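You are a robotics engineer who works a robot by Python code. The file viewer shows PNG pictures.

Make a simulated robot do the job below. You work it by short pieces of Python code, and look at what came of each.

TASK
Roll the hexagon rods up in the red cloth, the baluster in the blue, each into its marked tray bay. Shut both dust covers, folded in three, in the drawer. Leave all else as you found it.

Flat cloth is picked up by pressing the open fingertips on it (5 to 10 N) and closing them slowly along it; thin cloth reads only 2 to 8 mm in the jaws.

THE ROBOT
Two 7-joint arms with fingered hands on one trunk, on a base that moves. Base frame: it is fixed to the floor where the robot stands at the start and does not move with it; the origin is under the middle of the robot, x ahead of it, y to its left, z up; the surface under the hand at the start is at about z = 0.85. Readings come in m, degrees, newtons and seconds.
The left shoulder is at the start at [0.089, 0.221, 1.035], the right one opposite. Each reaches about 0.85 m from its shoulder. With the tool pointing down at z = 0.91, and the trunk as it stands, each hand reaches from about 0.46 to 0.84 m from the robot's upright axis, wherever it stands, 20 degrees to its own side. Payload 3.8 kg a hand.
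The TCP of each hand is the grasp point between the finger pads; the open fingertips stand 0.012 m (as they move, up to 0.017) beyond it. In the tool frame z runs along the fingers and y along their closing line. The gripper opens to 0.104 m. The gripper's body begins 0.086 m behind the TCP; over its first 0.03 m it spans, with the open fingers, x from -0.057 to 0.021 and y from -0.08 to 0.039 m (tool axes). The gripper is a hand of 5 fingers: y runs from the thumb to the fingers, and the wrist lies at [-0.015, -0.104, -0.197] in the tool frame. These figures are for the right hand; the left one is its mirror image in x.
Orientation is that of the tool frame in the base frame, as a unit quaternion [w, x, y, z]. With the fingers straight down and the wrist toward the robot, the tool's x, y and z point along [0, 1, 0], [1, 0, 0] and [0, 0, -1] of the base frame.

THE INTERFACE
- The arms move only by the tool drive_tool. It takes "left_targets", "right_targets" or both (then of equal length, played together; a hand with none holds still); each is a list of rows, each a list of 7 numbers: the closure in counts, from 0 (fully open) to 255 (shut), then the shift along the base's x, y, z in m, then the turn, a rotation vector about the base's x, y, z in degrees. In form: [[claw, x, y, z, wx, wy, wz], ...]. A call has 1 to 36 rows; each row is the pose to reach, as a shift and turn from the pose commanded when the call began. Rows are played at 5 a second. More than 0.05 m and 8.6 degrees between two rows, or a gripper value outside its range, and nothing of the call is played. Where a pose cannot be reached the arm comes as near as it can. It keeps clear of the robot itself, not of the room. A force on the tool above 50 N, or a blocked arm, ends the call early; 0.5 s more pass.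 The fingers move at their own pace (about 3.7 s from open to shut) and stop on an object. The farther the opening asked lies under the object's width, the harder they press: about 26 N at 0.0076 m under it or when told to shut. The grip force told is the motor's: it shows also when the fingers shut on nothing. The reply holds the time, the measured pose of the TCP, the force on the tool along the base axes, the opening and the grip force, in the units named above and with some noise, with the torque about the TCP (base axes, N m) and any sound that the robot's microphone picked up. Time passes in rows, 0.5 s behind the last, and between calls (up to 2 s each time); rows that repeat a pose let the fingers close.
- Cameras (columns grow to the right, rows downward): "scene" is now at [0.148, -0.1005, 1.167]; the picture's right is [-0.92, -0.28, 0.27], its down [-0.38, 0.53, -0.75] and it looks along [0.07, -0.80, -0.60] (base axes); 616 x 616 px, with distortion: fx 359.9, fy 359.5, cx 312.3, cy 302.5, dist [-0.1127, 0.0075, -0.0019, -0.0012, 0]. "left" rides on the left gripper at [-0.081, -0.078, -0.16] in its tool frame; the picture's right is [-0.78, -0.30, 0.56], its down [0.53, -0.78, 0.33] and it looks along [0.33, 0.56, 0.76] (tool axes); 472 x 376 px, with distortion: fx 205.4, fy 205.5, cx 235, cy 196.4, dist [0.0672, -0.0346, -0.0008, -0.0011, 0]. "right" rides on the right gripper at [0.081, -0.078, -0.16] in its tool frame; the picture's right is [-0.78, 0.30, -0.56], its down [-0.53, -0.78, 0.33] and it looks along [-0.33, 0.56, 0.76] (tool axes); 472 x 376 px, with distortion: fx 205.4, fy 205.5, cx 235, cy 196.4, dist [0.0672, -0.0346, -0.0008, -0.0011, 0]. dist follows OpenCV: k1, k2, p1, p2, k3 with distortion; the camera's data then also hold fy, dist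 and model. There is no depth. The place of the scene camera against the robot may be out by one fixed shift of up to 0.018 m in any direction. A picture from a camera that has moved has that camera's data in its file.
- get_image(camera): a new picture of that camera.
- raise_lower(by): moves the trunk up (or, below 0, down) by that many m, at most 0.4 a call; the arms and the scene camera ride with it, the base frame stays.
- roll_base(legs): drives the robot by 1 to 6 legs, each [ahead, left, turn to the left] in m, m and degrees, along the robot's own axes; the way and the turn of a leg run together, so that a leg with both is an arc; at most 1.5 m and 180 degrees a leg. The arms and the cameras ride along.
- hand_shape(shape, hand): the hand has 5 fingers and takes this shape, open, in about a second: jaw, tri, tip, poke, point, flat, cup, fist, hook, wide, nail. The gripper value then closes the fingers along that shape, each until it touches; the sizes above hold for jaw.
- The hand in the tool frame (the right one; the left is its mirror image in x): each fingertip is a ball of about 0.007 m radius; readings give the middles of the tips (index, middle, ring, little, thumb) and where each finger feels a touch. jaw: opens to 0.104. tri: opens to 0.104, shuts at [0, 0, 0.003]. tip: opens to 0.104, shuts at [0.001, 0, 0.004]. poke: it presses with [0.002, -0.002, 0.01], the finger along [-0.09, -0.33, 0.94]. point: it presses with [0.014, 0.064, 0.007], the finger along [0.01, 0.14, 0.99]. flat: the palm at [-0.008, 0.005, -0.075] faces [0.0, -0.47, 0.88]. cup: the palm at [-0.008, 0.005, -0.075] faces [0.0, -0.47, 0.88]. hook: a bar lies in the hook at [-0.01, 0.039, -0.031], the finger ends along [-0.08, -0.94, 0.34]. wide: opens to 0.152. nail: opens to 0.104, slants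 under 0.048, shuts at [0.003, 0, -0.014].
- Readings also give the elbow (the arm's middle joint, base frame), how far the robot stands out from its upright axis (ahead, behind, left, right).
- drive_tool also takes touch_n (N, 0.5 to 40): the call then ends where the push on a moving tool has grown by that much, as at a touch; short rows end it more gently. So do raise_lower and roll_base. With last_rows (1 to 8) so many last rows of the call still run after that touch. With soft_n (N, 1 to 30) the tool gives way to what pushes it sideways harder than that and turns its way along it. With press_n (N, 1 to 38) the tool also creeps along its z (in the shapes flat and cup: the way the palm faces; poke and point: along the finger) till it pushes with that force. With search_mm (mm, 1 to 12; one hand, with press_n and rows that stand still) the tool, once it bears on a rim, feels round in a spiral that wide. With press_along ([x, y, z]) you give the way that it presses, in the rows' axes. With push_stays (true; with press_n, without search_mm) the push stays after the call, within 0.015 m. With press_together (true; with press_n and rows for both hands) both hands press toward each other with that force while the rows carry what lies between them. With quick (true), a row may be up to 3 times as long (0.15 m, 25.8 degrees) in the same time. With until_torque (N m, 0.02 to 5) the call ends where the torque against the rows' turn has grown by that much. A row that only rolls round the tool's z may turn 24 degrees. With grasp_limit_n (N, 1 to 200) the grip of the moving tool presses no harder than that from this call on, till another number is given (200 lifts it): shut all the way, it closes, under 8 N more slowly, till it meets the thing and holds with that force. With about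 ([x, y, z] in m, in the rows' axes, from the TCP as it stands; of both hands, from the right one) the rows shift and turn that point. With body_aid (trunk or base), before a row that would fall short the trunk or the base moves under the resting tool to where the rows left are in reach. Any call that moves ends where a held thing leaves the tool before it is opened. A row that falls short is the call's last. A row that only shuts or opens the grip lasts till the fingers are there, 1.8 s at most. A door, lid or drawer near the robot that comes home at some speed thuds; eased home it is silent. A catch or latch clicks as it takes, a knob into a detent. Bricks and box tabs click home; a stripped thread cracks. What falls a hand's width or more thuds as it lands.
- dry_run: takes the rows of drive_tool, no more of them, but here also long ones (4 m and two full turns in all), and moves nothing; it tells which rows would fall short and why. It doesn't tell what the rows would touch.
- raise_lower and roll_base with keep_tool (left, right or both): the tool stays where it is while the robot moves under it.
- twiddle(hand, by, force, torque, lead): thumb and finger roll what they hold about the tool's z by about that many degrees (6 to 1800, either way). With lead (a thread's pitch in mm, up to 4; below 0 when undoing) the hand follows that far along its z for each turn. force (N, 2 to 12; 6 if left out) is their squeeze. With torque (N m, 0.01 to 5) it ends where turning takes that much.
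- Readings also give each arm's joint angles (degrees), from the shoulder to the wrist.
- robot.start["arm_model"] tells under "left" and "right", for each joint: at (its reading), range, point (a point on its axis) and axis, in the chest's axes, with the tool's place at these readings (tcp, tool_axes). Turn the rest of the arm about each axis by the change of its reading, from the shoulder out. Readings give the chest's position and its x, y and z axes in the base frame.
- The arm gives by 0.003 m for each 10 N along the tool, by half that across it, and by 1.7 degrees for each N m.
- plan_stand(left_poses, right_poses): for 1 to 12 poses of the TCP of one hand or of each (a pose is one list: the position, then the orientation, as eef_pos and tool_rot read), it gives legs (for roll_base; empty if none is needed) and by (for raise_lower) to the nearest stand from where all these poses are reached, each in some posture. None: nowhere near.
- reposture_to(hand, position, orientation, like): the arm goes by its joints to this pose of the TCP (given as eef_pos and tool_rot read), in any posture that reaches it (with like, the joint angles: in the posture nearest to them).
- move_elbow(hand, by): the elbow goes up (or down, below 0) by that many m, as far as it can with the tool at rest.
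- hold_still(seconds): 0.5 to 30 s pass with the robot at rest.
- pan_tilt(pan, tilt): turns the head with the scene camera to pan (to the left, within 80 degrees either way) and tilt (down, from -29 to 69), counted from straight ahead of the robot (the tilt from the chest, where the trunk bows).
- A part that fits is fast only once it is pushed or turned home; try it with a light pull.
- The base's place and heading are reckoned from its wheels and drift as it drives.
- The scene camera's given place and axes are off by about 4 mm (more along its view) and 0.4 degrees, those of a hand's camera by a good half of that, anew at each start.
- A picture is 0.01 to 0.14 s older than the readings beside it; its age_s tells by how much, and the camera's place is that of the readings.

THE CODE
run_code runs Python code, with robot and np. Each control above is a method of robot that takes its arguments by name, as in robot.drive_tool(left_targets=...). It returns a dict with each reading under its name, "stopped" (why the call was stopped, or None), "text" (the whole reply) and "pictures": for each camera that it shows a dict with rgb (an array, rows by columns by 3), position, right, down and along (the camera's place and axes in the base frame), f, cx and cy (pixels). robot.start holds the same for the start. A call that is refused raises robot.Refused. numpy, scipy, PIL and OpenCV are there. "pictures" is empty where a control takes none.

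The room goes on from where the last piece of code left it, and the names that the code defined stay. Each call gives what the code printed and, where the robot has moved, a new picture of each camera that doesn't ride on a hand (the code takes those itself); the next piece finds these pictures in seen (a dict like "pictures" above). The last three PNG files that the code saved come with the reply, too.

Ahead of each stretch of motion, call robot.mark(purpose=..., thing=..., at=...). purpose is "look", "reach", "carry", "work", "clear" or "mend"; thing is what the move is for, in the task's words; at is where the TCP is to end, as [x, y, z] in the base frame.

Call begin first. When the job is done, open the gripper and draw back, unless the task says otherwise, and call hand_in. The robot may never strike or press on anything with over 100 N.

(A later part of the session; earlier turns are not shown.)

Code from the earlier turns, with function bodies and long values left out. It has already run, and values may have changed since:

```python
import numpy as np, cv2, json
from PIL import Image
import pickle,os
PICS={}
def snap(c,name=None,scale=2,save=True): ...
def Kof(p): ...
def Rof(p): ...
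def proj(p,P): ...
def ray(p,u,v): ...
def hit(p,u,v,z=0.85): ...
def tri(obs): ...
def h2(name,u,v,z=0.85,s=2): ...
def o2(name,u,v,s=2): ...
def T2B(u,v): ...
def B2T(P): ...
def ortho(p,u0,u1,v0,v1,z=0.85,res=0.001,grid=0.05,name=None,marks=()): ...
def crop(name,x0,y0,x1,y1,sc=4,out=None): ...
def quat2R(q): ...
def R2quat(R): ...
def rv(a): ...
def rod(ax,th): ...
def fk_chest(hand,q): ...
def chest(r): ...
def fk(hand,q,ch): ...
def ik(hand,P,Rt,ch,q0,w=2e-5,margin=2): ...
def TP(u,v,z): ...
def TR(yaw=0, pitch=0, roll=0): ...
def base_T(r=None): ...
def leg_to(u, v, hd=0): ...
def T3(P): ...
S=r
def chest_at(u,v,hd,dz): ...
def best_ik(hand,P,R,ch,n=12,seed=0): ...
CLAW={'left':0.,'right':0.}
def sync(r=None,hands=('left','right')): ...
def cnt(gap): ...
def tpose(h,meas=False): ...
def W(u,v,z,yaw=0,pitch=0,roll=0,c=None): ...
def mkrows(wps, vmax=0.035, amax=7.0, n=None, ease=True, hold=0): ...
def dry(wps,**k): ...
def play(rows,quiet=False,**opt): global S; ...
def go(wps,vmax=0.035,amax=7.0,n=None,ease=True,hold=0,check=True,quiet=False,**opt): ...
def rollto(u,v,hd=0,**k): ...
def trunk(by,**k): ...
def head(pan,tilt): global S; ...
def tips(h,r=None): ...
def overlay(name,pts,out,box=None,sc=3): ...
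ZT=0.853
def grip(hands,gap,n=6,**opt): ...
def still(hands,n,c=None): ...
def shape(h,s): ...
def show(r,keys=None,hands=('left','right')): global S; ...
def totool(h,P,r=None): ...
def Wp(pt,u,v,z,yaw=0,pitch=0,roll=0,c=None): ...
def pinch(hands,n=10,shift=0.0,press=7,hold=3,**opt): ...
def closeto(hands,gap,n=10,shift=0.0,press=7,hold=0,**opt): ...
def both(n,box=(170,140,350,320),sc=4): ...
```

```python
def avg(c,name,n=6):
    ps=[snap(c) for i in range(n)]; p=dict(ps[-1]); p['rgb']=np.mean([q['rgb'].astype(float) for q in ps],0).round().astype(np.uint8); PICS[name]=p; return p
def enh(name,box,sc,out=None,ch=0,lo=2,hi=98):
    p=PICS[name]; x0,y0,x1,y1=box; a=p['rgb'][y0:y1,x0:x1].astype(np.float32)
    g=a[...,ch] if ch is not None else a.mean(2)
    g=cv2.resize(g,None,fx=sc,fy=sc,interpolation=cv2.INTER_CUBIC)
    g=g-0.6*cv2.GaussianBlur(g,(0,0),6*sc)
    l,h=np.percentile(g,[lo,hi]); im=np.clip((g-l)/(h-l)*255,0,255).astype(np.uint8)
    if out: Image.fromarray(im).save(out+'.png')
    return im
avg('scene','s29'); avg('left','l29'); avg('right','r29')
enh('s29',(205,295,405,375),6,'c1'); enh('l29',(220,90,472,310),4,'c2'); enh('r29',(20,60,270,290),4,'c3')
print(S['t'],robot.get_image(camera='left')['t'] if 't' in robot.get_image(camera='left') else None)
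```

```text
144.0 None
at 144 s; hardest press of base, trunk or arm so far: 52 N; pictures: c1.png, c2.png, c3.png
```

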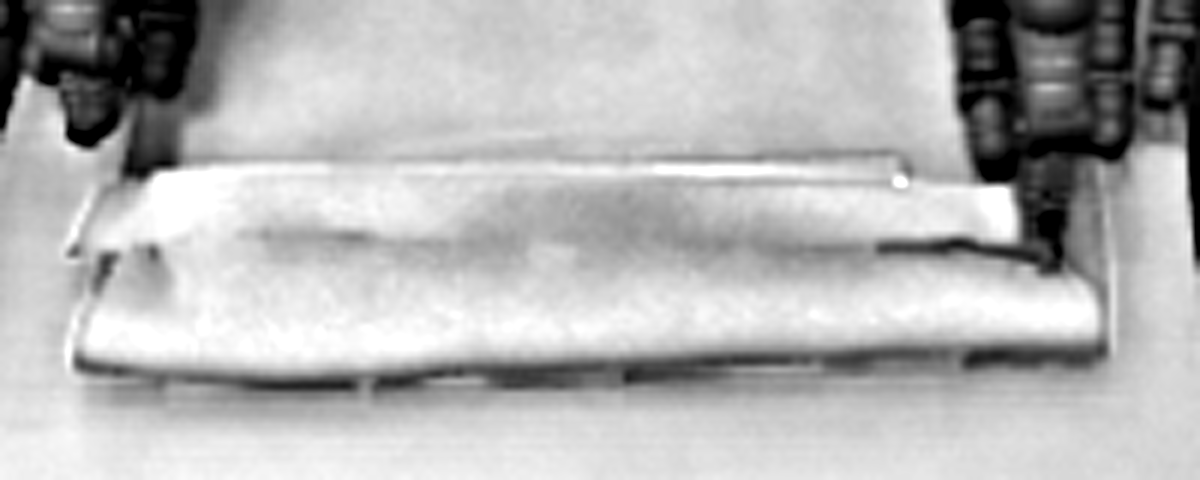

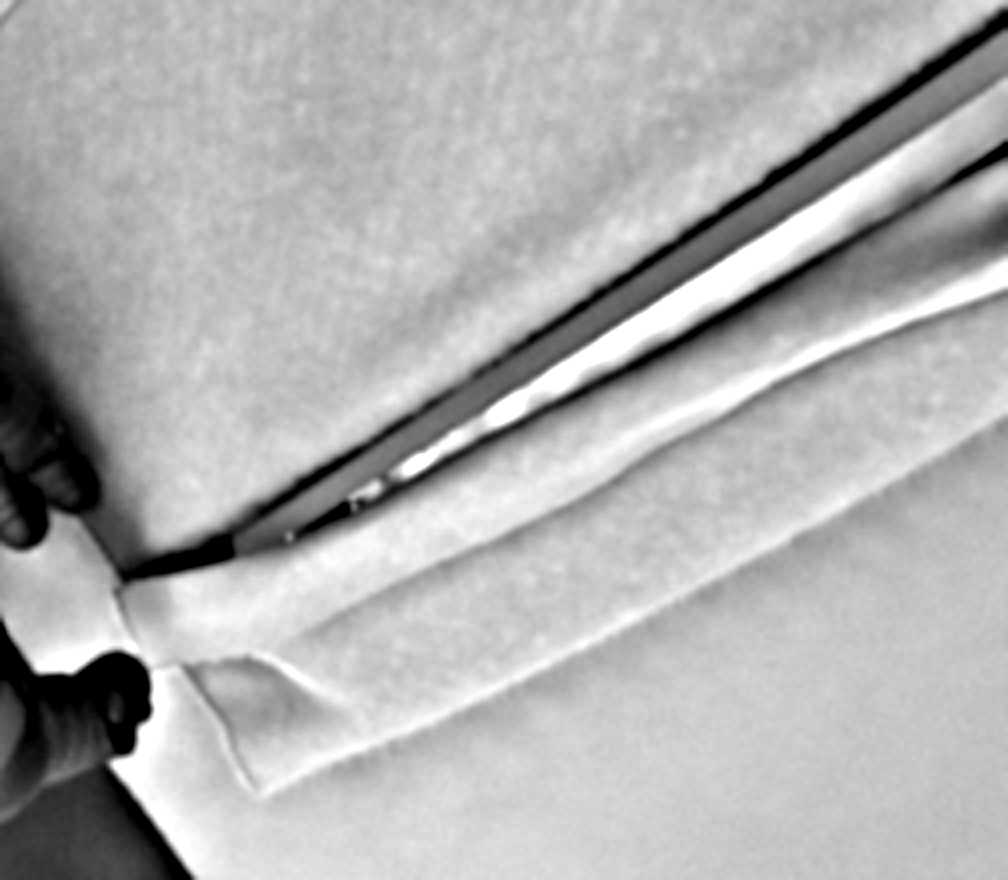

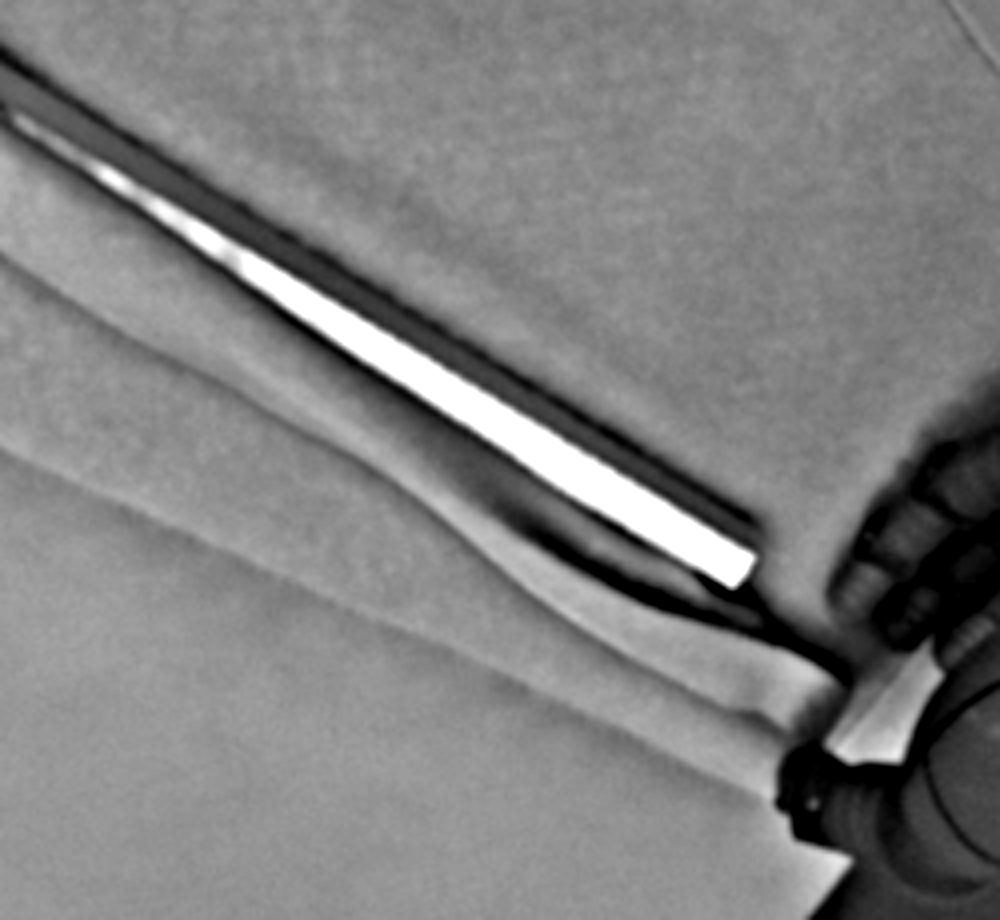

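```python
robot.mark(purpose='work',thing='smooth the red cloth over the rods',at=TP(0.565,-0.043,0.882).tolist())
c=cnt(0.004)
wp={'left':[W(0.553,0.152,0.915,-5,33,c=cnt(0.028)),W(0.505,0.125,0.92,-15,12,c=cnt(0.008)),W(0.487,0.117,0.90,-19,5,c=c)],
    'right':[W(0.533,-0.087,0.915,3,33,c=cnt(0.028)),W(0.503,-0.052,0.92,15,12,c=cnt(0.008)),W(0.494,-0.043,0.90,19,5,c=c)]}
go(wp,vmax=0.02,amax=6)
r=go({'left':[W(0.487,0.117,0.886,-19,5)],'right':[W(0.494,-0.043,0.886,19,5)]},n=5,ease=False,touch_n=1.5)
both('30',(120,60,400,320),2.6)
```

```text
t 146.2 stopped: None
  left T [0.4875 0.1173 0.8971] ypr [-18.7   5.4   0.3] F [0.1, -0.1, 0.0] Tq [0.01, 0.01, 0.0] gap 0.0059 gf 2.9 q [ 14  32 -34 123  21 -82  27] elb [0.18 0.38 1.01]
  right T [ 0.4947 -0.0433  0.8981] ypr [19.   5.  -0.1] F [-0.1, 0.1, 0.2] Tq [-0.02, -0.01, 0.0] gap 0.0067 gf 7.1 q [ 54  45 -78 120  32 -71  58] elb [ 0.29 -0.39  1.12]
t 147.2 stopped: stopped in row 3 (right hand): the force on the tool changed by as much as was asked; the commanded pose now lies on the row's line, as far along as the tool got
  left T [0.4881 0.1172 0.8952] ypr [-18.7   5.    0.4] F [0.0, 0.3, -0.1] Tq [-0.04, -0.01, -0.01] gap 0.0039 gf 0.0 q [ 13  32 -34 123  20 -82  27] elb [0.18 0.38 1.01]
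  right T [ 0.4952 -0.0436  0.8942] ypr [18.9  5.1  0. ] F [-0.2, 0.1, 0.0] Tq [-0.03, -0.03, -0.01] gap 0.0028 gf 0.1 q [ 54  44 -78 119  32 -71  58] elb [ 0.29 -0.39  1.12]
at 147 s; hardest press of base, trunk or arm so far: 52 N; pictures: scene, h30.png
```

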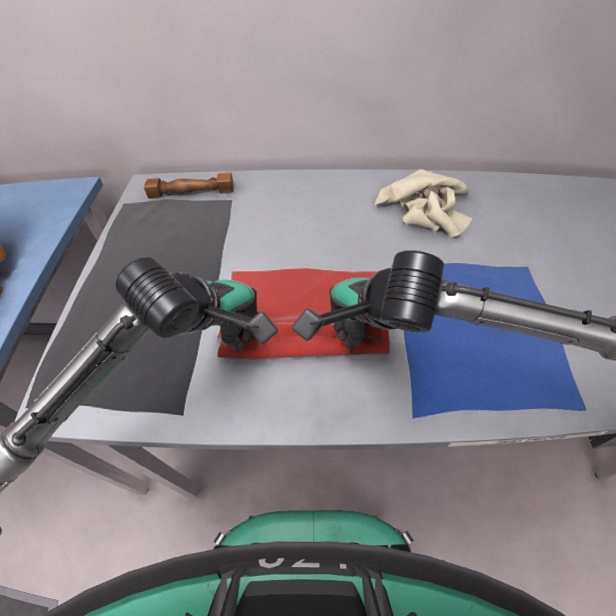

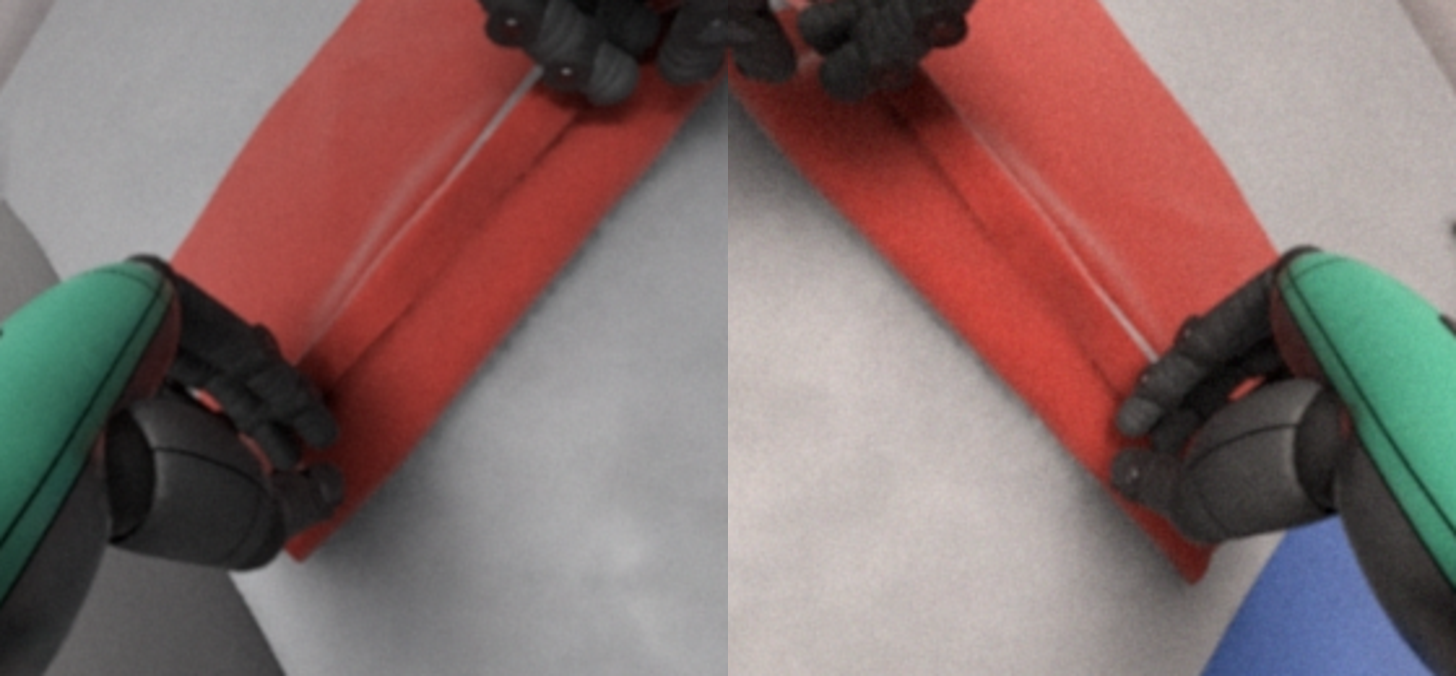

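```python
go({'left':[W(0.505,0.117,0.891,-19,5),W(0.53,0.117,0.888,-19,5),W(0.553,0.117,0.882,-19,5)],
    'right':[W(0.512,-0.043,0.892,19,5),W(0.537,-0.043,0.888,19,5),W(0.560,-0.043,0.882,19,5)]},vmax=0.007)
both('31',(120,60,400,320),2.6)
snap('scene','s31',save=False); crop('s31',180,230,440,410,4,'c1')
```

```text
t 150.0 stopped: None
  left T [0.5529 0.1173 0.8821] ypr [-19.3   5.   -0.1] F [0.0, -0.1, -0.1] Tq [0.01, -0.01, 0.01] gap 0.0039 gf 0.1 q [ 22  27 -34 109  24 -77  21] elb [0.22 0.36 1.01]
  right T [ 0.5597 -0.0431  0.8822] ypr [18.9  5.2  0.1] F [-0.1, 0.5, 0.0] Tq [-0.07, -0.01, -0.02] gap 0.0028 gf 0.1 q [ 56  39 -76 105  37 -66  50] elb [ 0.31 -0.37  1.12]
at 150 s; hardest press of base, trunk or arm so far: 52 N; pictures: scene, h31.png, c1.png
```

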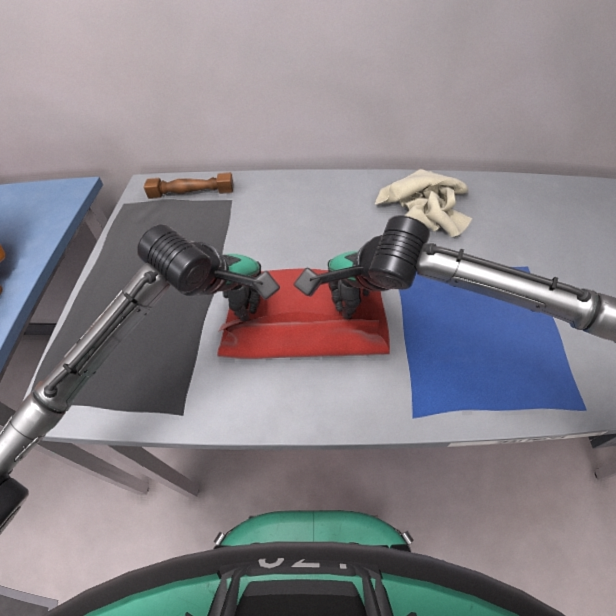

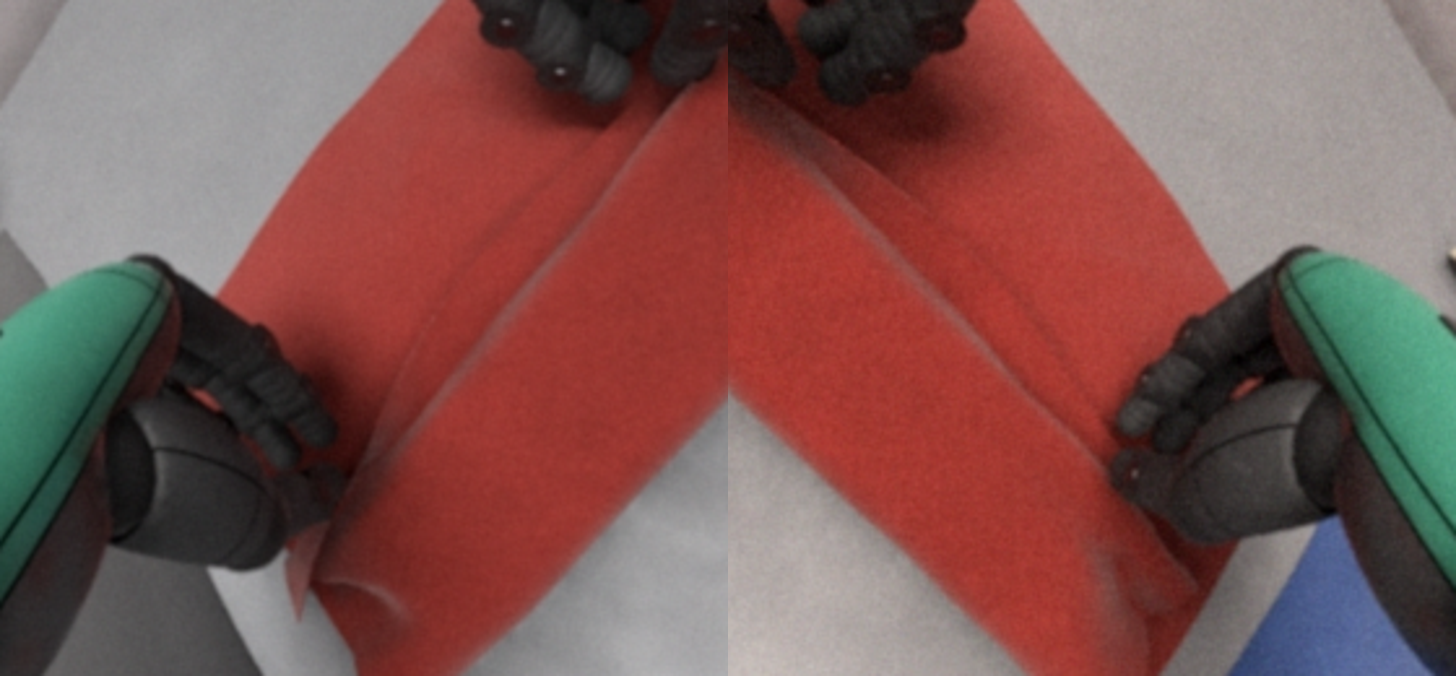

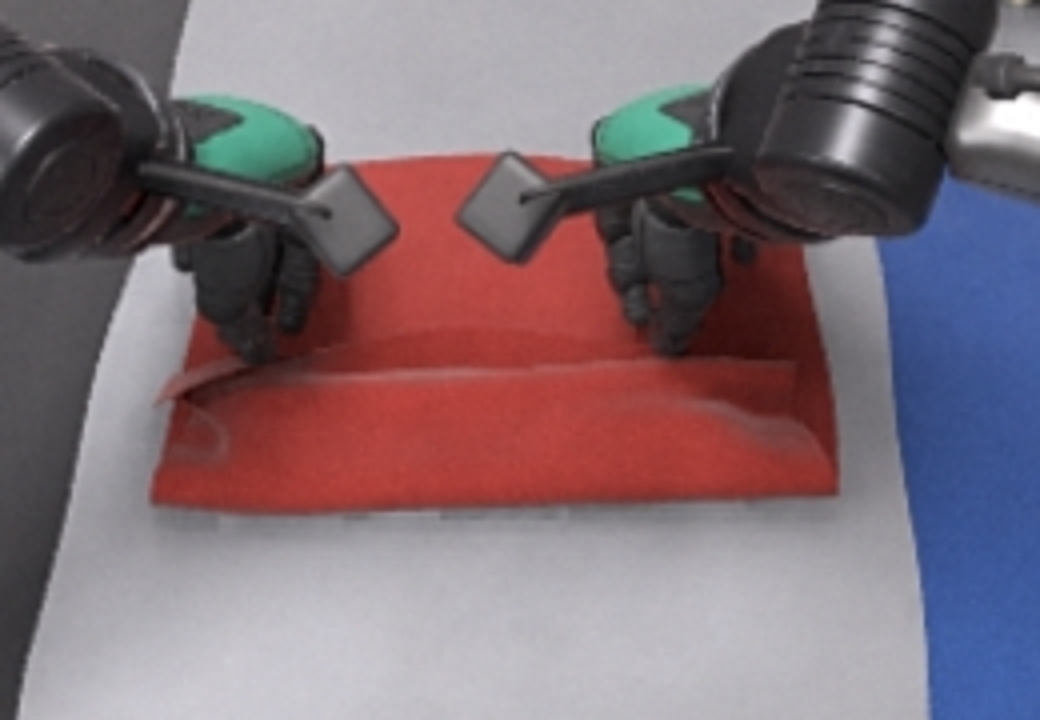

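```python
robot.mark(purpose='reach',thing='far edge of the red cloth',at=TP(0.636,-0.084,0.864).tolist())
c=cnt(0.052)
go({'left':[W(0.58,0.128,0.895,-12,2,c=cnt(0.025)),W(0.632,0.148,0.885,-2,-0.5,c=c)],
    'right':[W(0.587,-0.058,0.895,12,2,c=cnt(0.025)),W(0.638,-0.086,0.885,2,-0.5,c=c)]},vmax=0.014,hold=2)
def marks(n):
    snap('left','l'+n,save=False); snap('right','r'+n,save=False); ims=[]
    for h,k in (('left','l'),('right','r')):
        t=tips(h).copy(); t[:,2]=ZT+0.002; overlay(k+n,t[[0,1,2,4]],'tmp',(160,100,360,330) if h=='left' else (112,100,312,330),3.4); ims.append(np.array(Image.open('tmp.png'))); os.remove('tmp.png')
    Image.fromarray(np.hstack(ims)).save('m'+n+'.png')
marks('32')
snap('scene','s32',save=False); ortho(PICS['s32'],0.4,0.75,-0.2,0.3,z=0.86,res=0.0005,name='o1')
```

```text
t 152.3 stopped: None
  left T [0.6324 0.1485 0.8849] ypr [-2.2 -0.4 -0.2] F [-0.2, 0.1, -0.1] Tq [-0.01, -0.05, 0.0] gap 0.0501 gf 0.1 q [ 27  22 -32  96  13 -73  31] elb [0.25 0.33 1.02]
  right T [ 0.6374 -0.086   0.8854] ypr [ 2.3 -0.4 -0.2] F [0.0, 0.6, 0.3] Tq [-0.07, 0.02, -0.03] gap 0.0484 gf 0.1 q [ 57  36 -74  94  30 -65  61] elb [ 0.32 -0.36  1.12]
  > left_mean force: [-0.24, 0.01, -0.1]
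  > right_mean force: [0.1, 0.34, 0.32]
at 152 s; hardest press of base, trunk or arm so far: 52 N; pictures: scene, m32.png, o1.png
```

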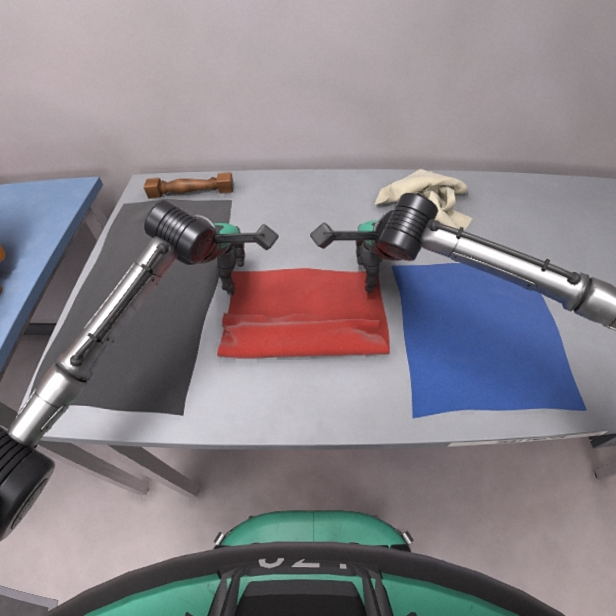

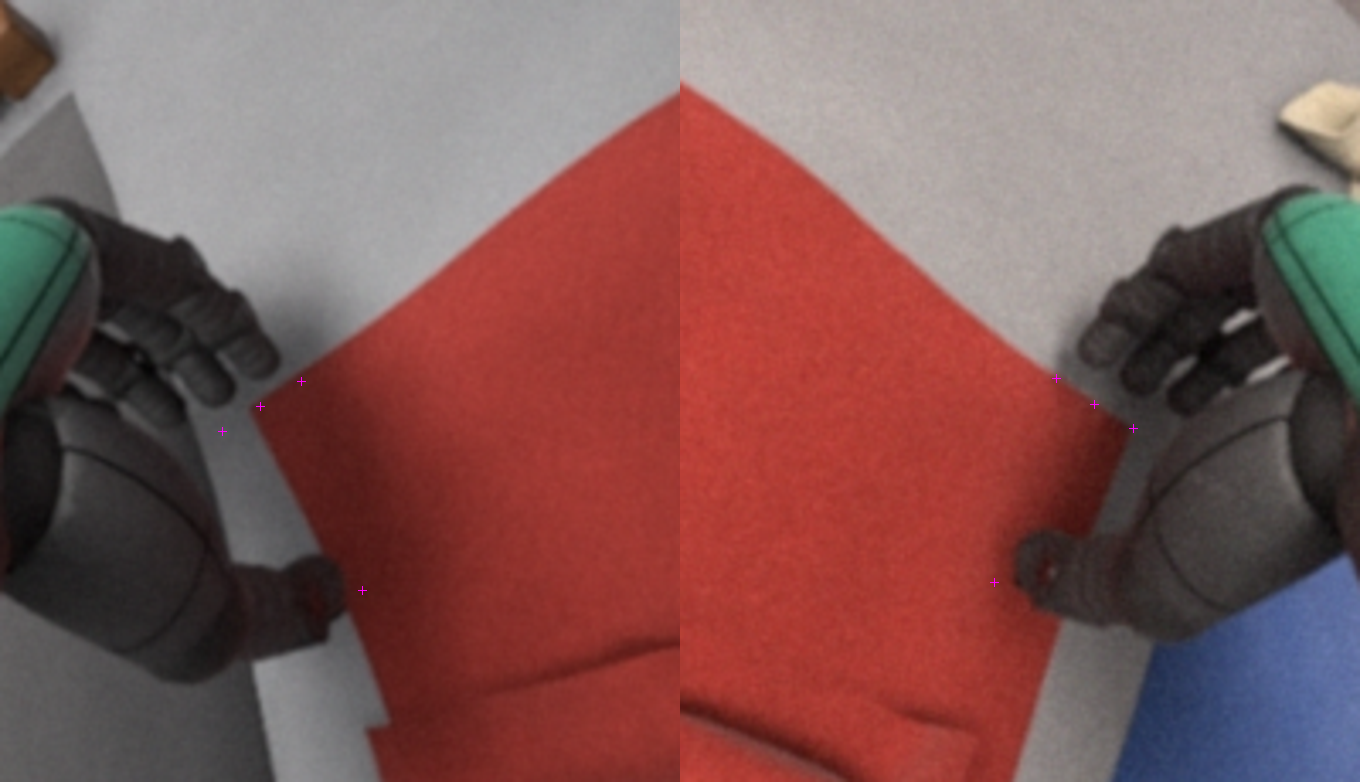

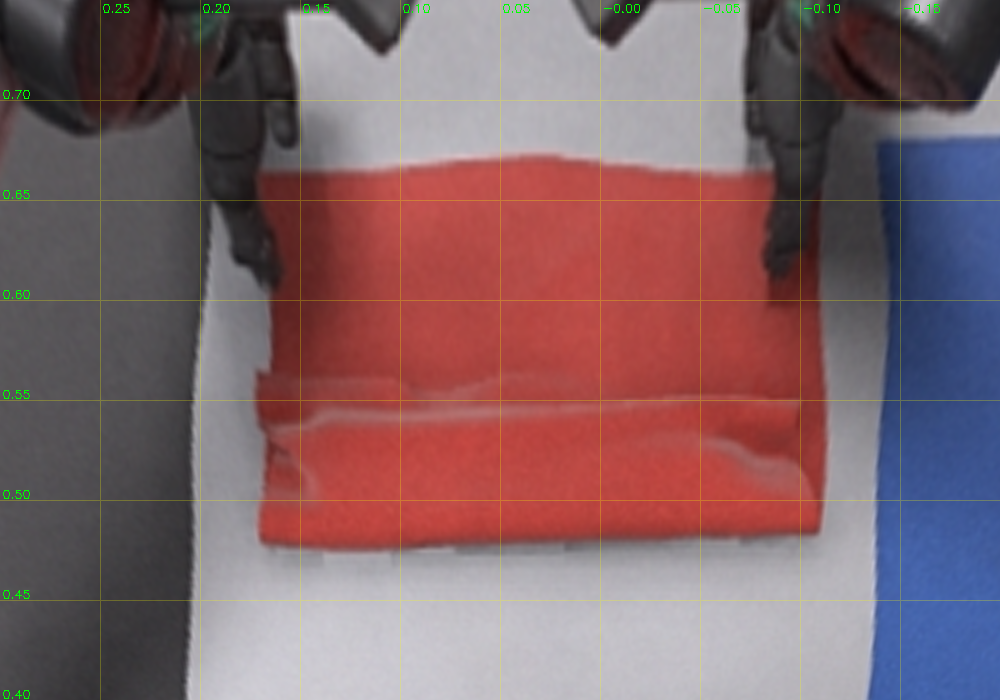

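```python
go({'left':[W(0.629,0.141,0.868,-2,-0.5)],'right':[W(0.630,-0.085,0.868,2,-0.5)]},vmax=0.01,quiet=True)
r=play(still(['left','right'],4),press_n=7)
closeto(['left','right'],0.014,10,-0.016,7)
both('33')
```

```text
t 154.6 stopped: None
  left T [0.6283 0.1408 0.865 ] ypr [-2.2 -0.6 -0.2] F [-1.0, 1.2, 7.3] Tq [-0.05, -0.03, -0.03] gap 0.0518 gf 0.1 q [ 26  21 -33  95  11 -70  32] elb [0.24 0.33 1.01]
  right T [ 0.6297 -0.0849  0.8649] ypr [ 2.3 -0.5 -0.3] F [-0.2, -0.3, 6.3] Tq [-0.04, 0.08, -0.02] gap 0.051 gf 0.1 q [ 55  36 -74  93  27 -63  62] elb [ 0.32 -0.35  1.11]
  > left_mean force: [-0.54, 0.56, 4.88]
  > right_mean force: [-0.05, -0.16, 4.0]
t 156.7 stopped: stopped in row 8 (left hand): the held thing left the tool; the commanded pose is now the measured one
  left T [0.6206 0.1413 0.8641] ypr [-2.2 -0.9 -0.3] F [-0.4, -0.3, 1.1] Tq [0.02, -0.13, 0.02] gap 0.019 gf 15.7 q [ 24  22 -32  97  10 -71  33] elb [0.24 0.33 1.01]
  right T [ 0.6219 -0.0841  0.8638] ypr [ 1.9 -0.8  0.1] F [-0.3, 0.0, 0.1] Tq [0.0, -0.02, 0.01] gap 0.0216 gf 15.6 q [ 54  37 -74  95  26 -64  64] elb [ 0.31 -0.36  1.11]
at 158 s; hardest press of base, trunk or arm so far: 52 N; pictures: scene, h33.png
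```

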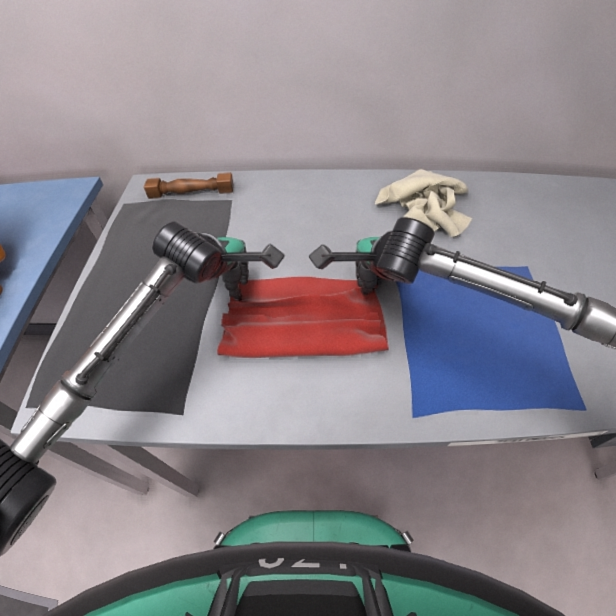

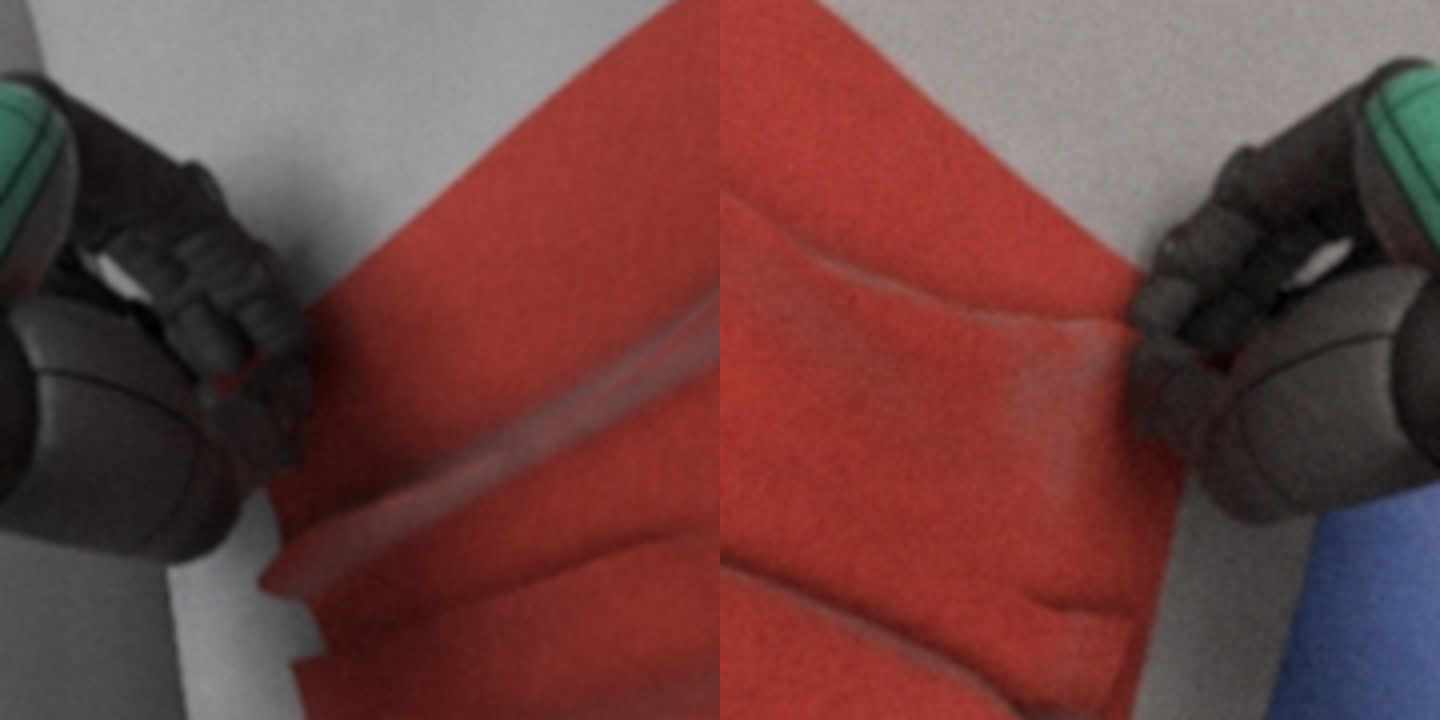

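```python
sync()
r=play(still('right',3,255)); print(S['right_fingertips'],S['left_finger_gap'],S['left_grip_force'],S['left_fingertips'])
CLAW['left']=cnt(max(S['left_finger_gap'],0.006))
both('34',(120,60,400,320),2.6)
snap('scene','s34',save=False); ortho(PICS['s34'],0.4,0.75,-0.2,0.3,z=0.86,res=0.0005,name='o1')
```

```text
t 159.1 stopped: None
  right T [ 0.6209 -0.0843  0.8639] ypr [ 1.9 -0.8  0.1] F [-0.3, 0.0, 0.5] Tq [0.01, 0.0, 0.0] gap 0.0081 gf 16.2 q [ 54  37 -74  96  26 -64  64] elb [ 0.31 -0.36  1.11]
  > right_mean force: [-0.24, 0.05, 0.63]
[[0.0058, 0.0116, 0.0026], [-0.0109, 0.0104, 0.0022], [-0.0281, 0.0083, -0.0006], [-0.0418, 0.0106, -0.0116], [-0.0006, 0.0, -0.0011]] 0.0216 0.0 [[-0.0059, 0.0176, 0.004], [0.0109, 0.0178, 0.0038], [0.0271, 0.0181, 0.0003], [0.0427, 0.0198, -0.0119], [-0.0005, -0.0191, 0.0026]]
at 159 s; hardest press of base, trunk or arm so far: 52 N; pictures: scene, h34.png, o1.png
```

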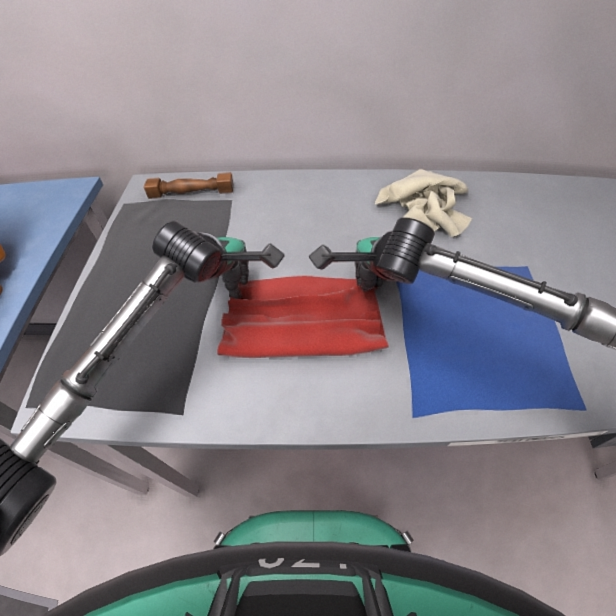

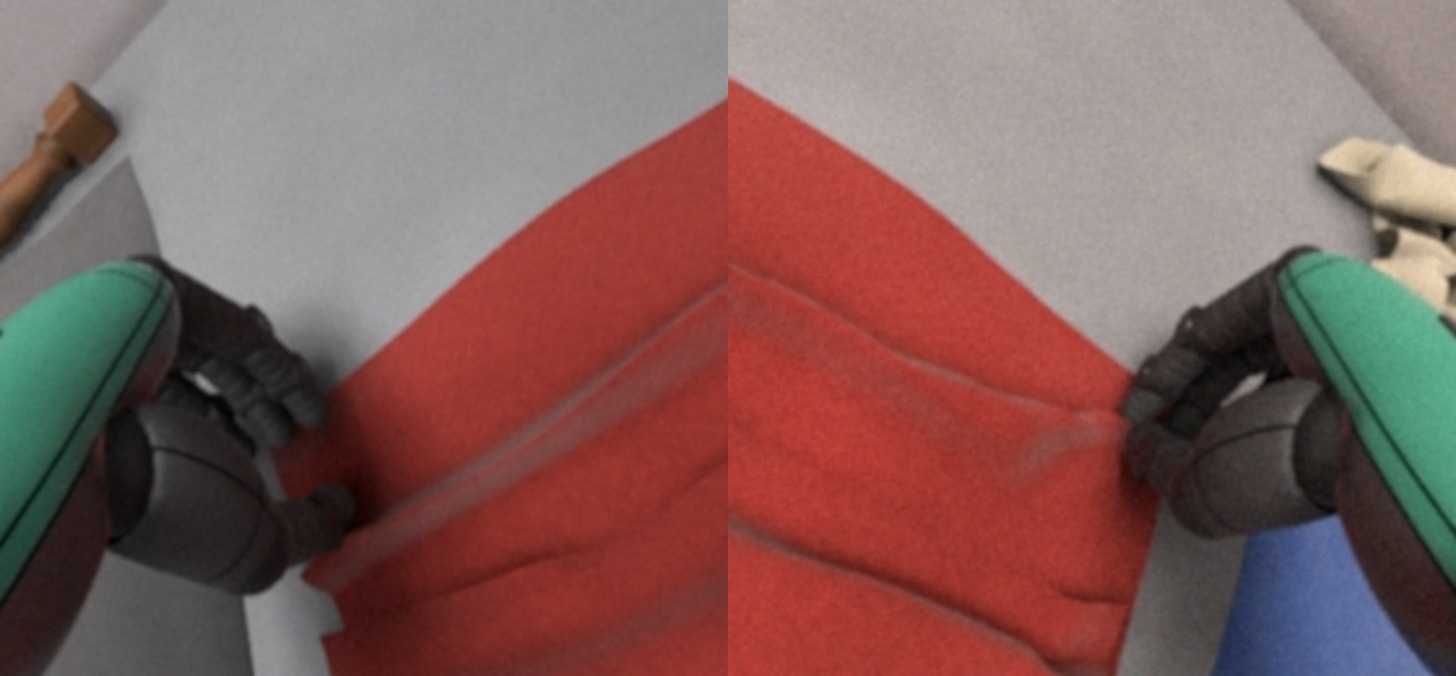

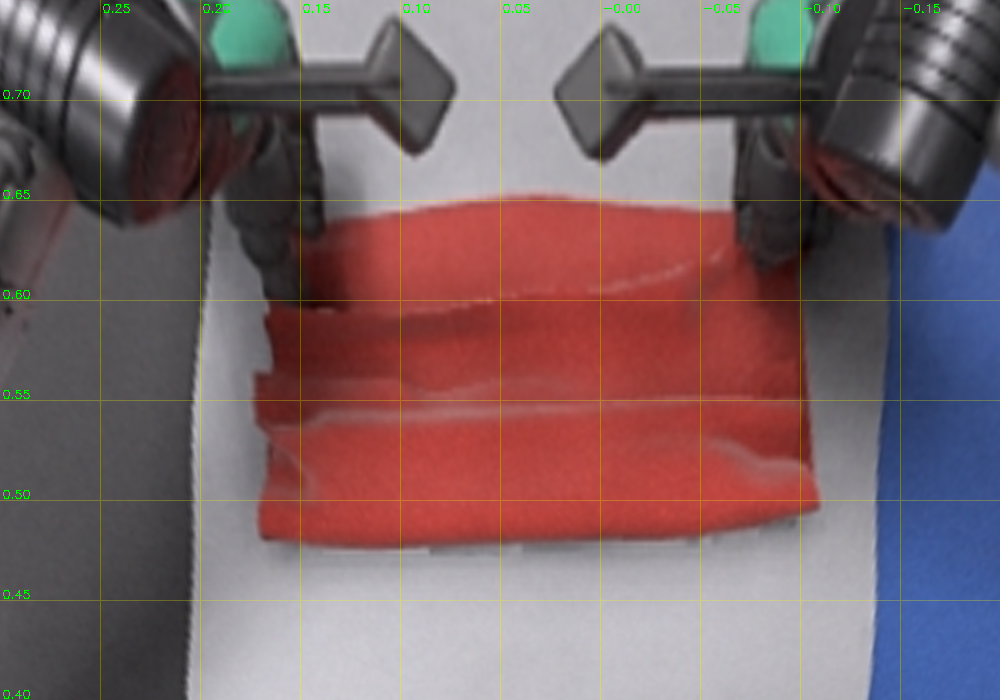

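```python
robot.mark(purpose='mend',thing='far left corner of the red cloth',at=TP(0.617,0.142,0.864).tolist())
go({'left':[W(0.634,0.143,0.8635,-2,0.3,c=cnt(0.05))]},n=6,ease=False,press_n=4)
both('35',(120,60,400,320),2.6)
```

```text
t 160.9 stopped: None
  left T [0.6326 0.1426 0.8652] ypr [-2.2  0.2 -0. ] F [-2.0, 0.9, 5.4] Tq [-0.07, -0.18, 0.0] gap 0.0504 gf 0.1 q [ 27  20 -32  93  12 -71  31] elb [0.25 0.32 1.01]
  > left_touch: [[-0.0097, 0.0339, 0.0119], [0.0079, 0.0317, 0.0124], -, -, -]
at 161 s; hardest press of base, trunk or arm so far: 52 N; pictures: scene, h35.png
```

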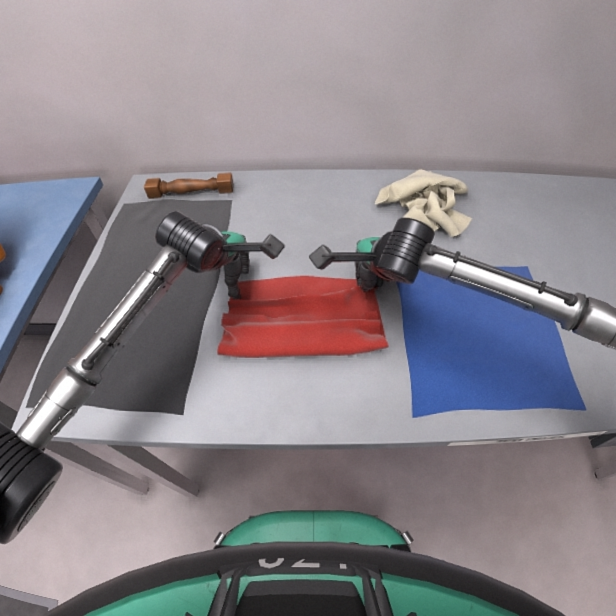

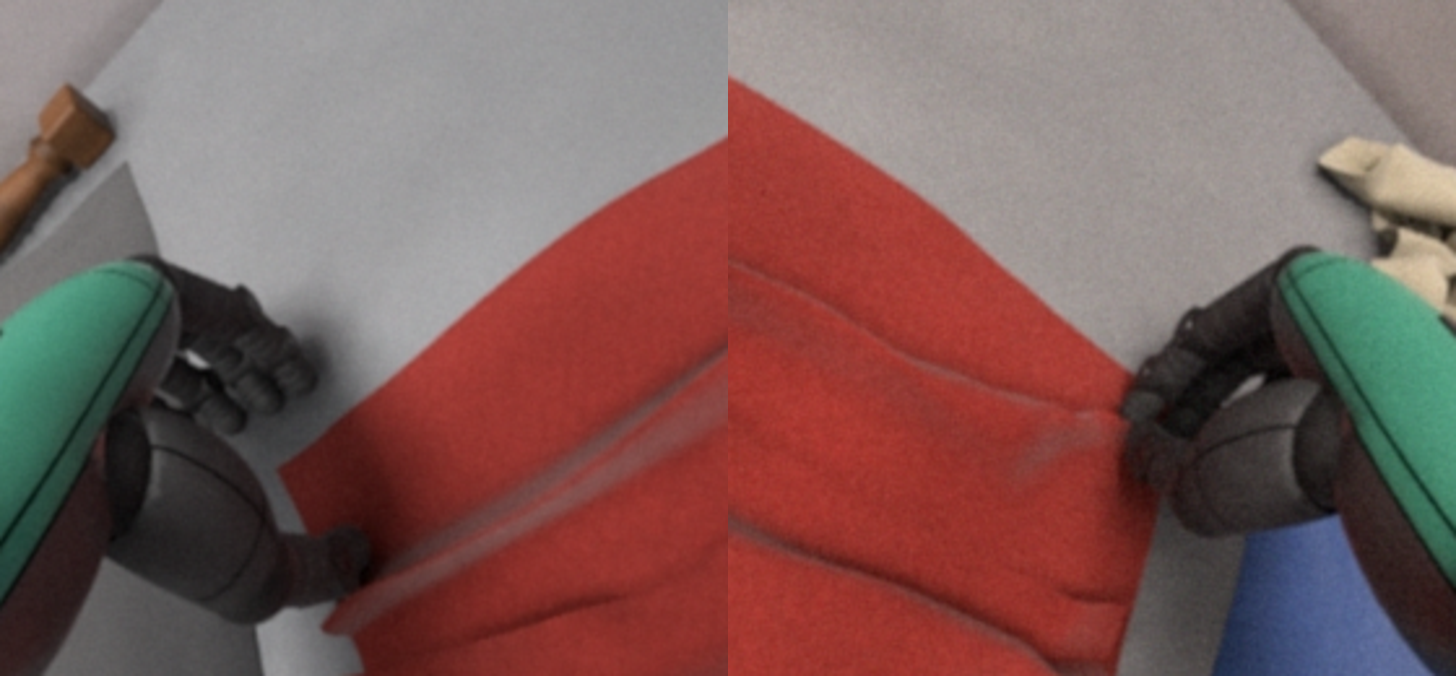

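```python
go({'left':[W(0.633,0.143,0.8665,-2,-3.5)]},n=1,quiet=True)
go({'left':[W(0.634,0.143,0.8665,-2,-3.5),W(0.661,0.144,0.8665,-2,-3.5)]},n=9,ease=False,press_n=4)
both('35',(120,60,400,320),2.6)
go({'left':[W(0.658,0.144,0.877,-2,-2.5),W(0.627,0.142,0.877,-2,-1.2,c=cnt(0.052))]},vmax=0.012,quiet=True)
marks('36')
```

```text
t 164.0 stopped: None
  left T [0.6605 0.1444 0.8665] ypr [-2.  -2.9 -0. ] F [-1.4, 0.0, 3.2] Tq [0.04, 0.05, 0.03] gap 0.0496 gf 0.2 q [ 29  19 -32  88  10 -66  31] elb [0.26 0.32 1.02]
  > left_touch: [-, -, -, -, [-0.0035, -0.0374, 0.012]]
at 165 s; hardest press of base, trunk or arm so far: 52 N; pictures: scene, h35.png, m36.png
```

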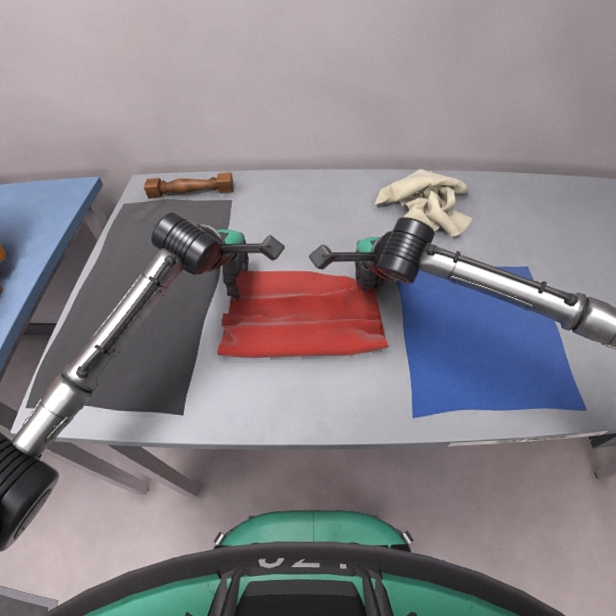

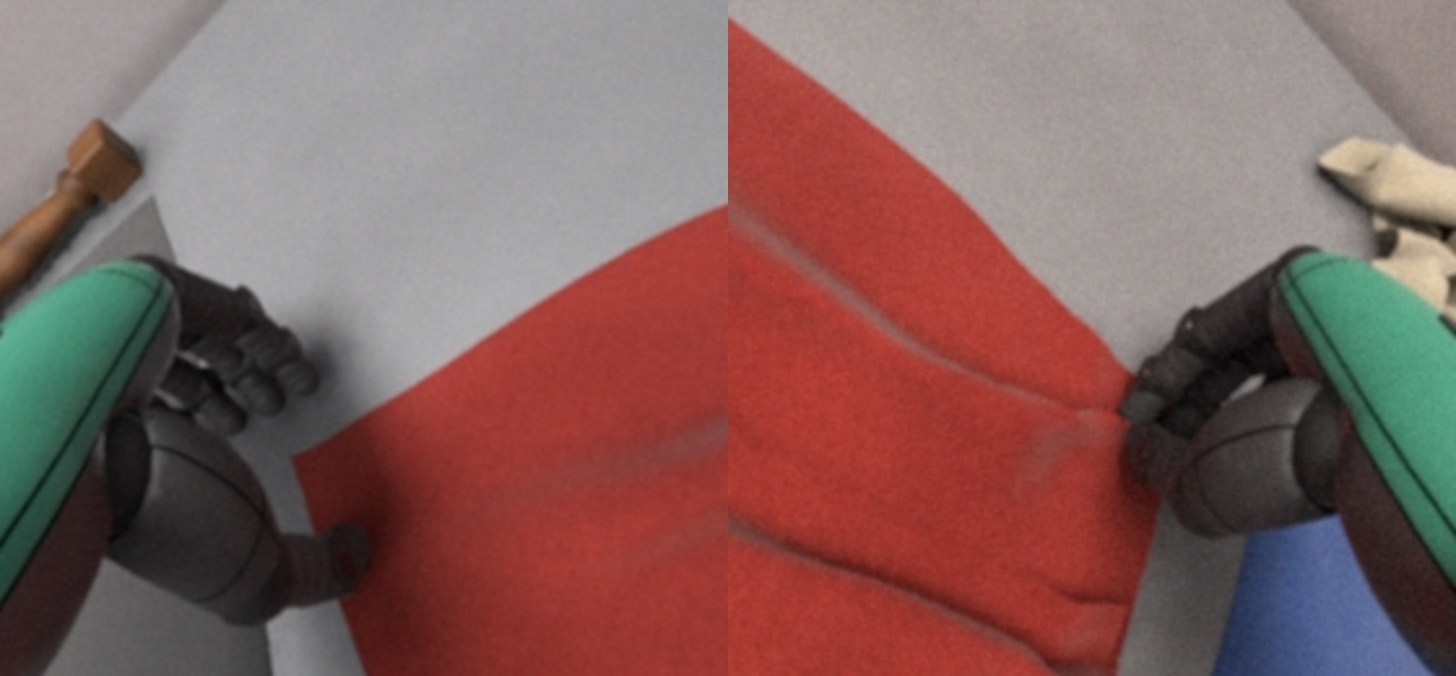

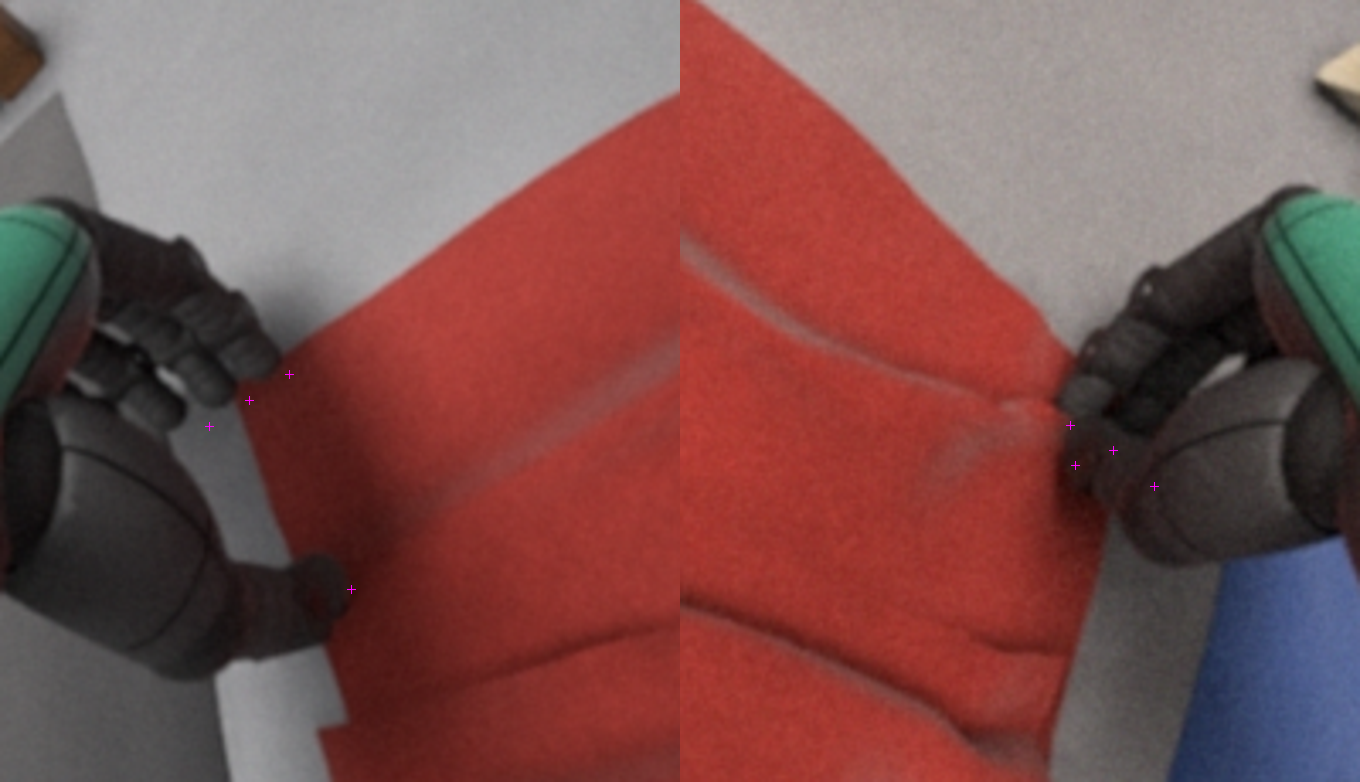

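```python
go({'left':[W(0.627,0.139,0.868,-2,-1.2)]},vmax=0.01,quiet=True)
r=play(still(['left'],4),press_n=7,grasp_limit_n=200)
go({'left':[W(0.613,0.139,tpose('left')[0][2],-2,-3,c=cnt(0.014))]},n=11,ease=False,press_n=7)
both('37')
```

```text
t 167.5 stopped: None
  left T [0.6284 0.1386 0.8654] ypr [-1.9 -1.4 -0.1] F [-0.9, 0.5, 7.0] Tq [0.03, 0.17, -0.01] gap 0.0512 gf 0.0 q [ 25  20 -32  95  10 -70  32] elb [0.24 0.32 1.01]
  > left_mean force: [-0.56, 0.2, 5.25]
  > left_touch: [-, -, -, -, [-0.0014, -0.0379, 0.0116]]
t 170.2 stopped: None
  left T [0.6142 0.1391 0.8634] ypr [-1.9 -3.6 -0. ] F [1.2, -0.9, 9.1] Tq [-0.07, -0.18, 0.02] gap 0.0143 gf 6.6 q [ 21  22 -32 100   7 -69  34] elb [0.22 0.33 1.  ]
  > left_touch: [[-0.0098, 0.0141, 0.011], -, -, -, -]
at 171 s; hardest press of base, trunk or arm so far: 52 N; pictures: scene, h37.png
```

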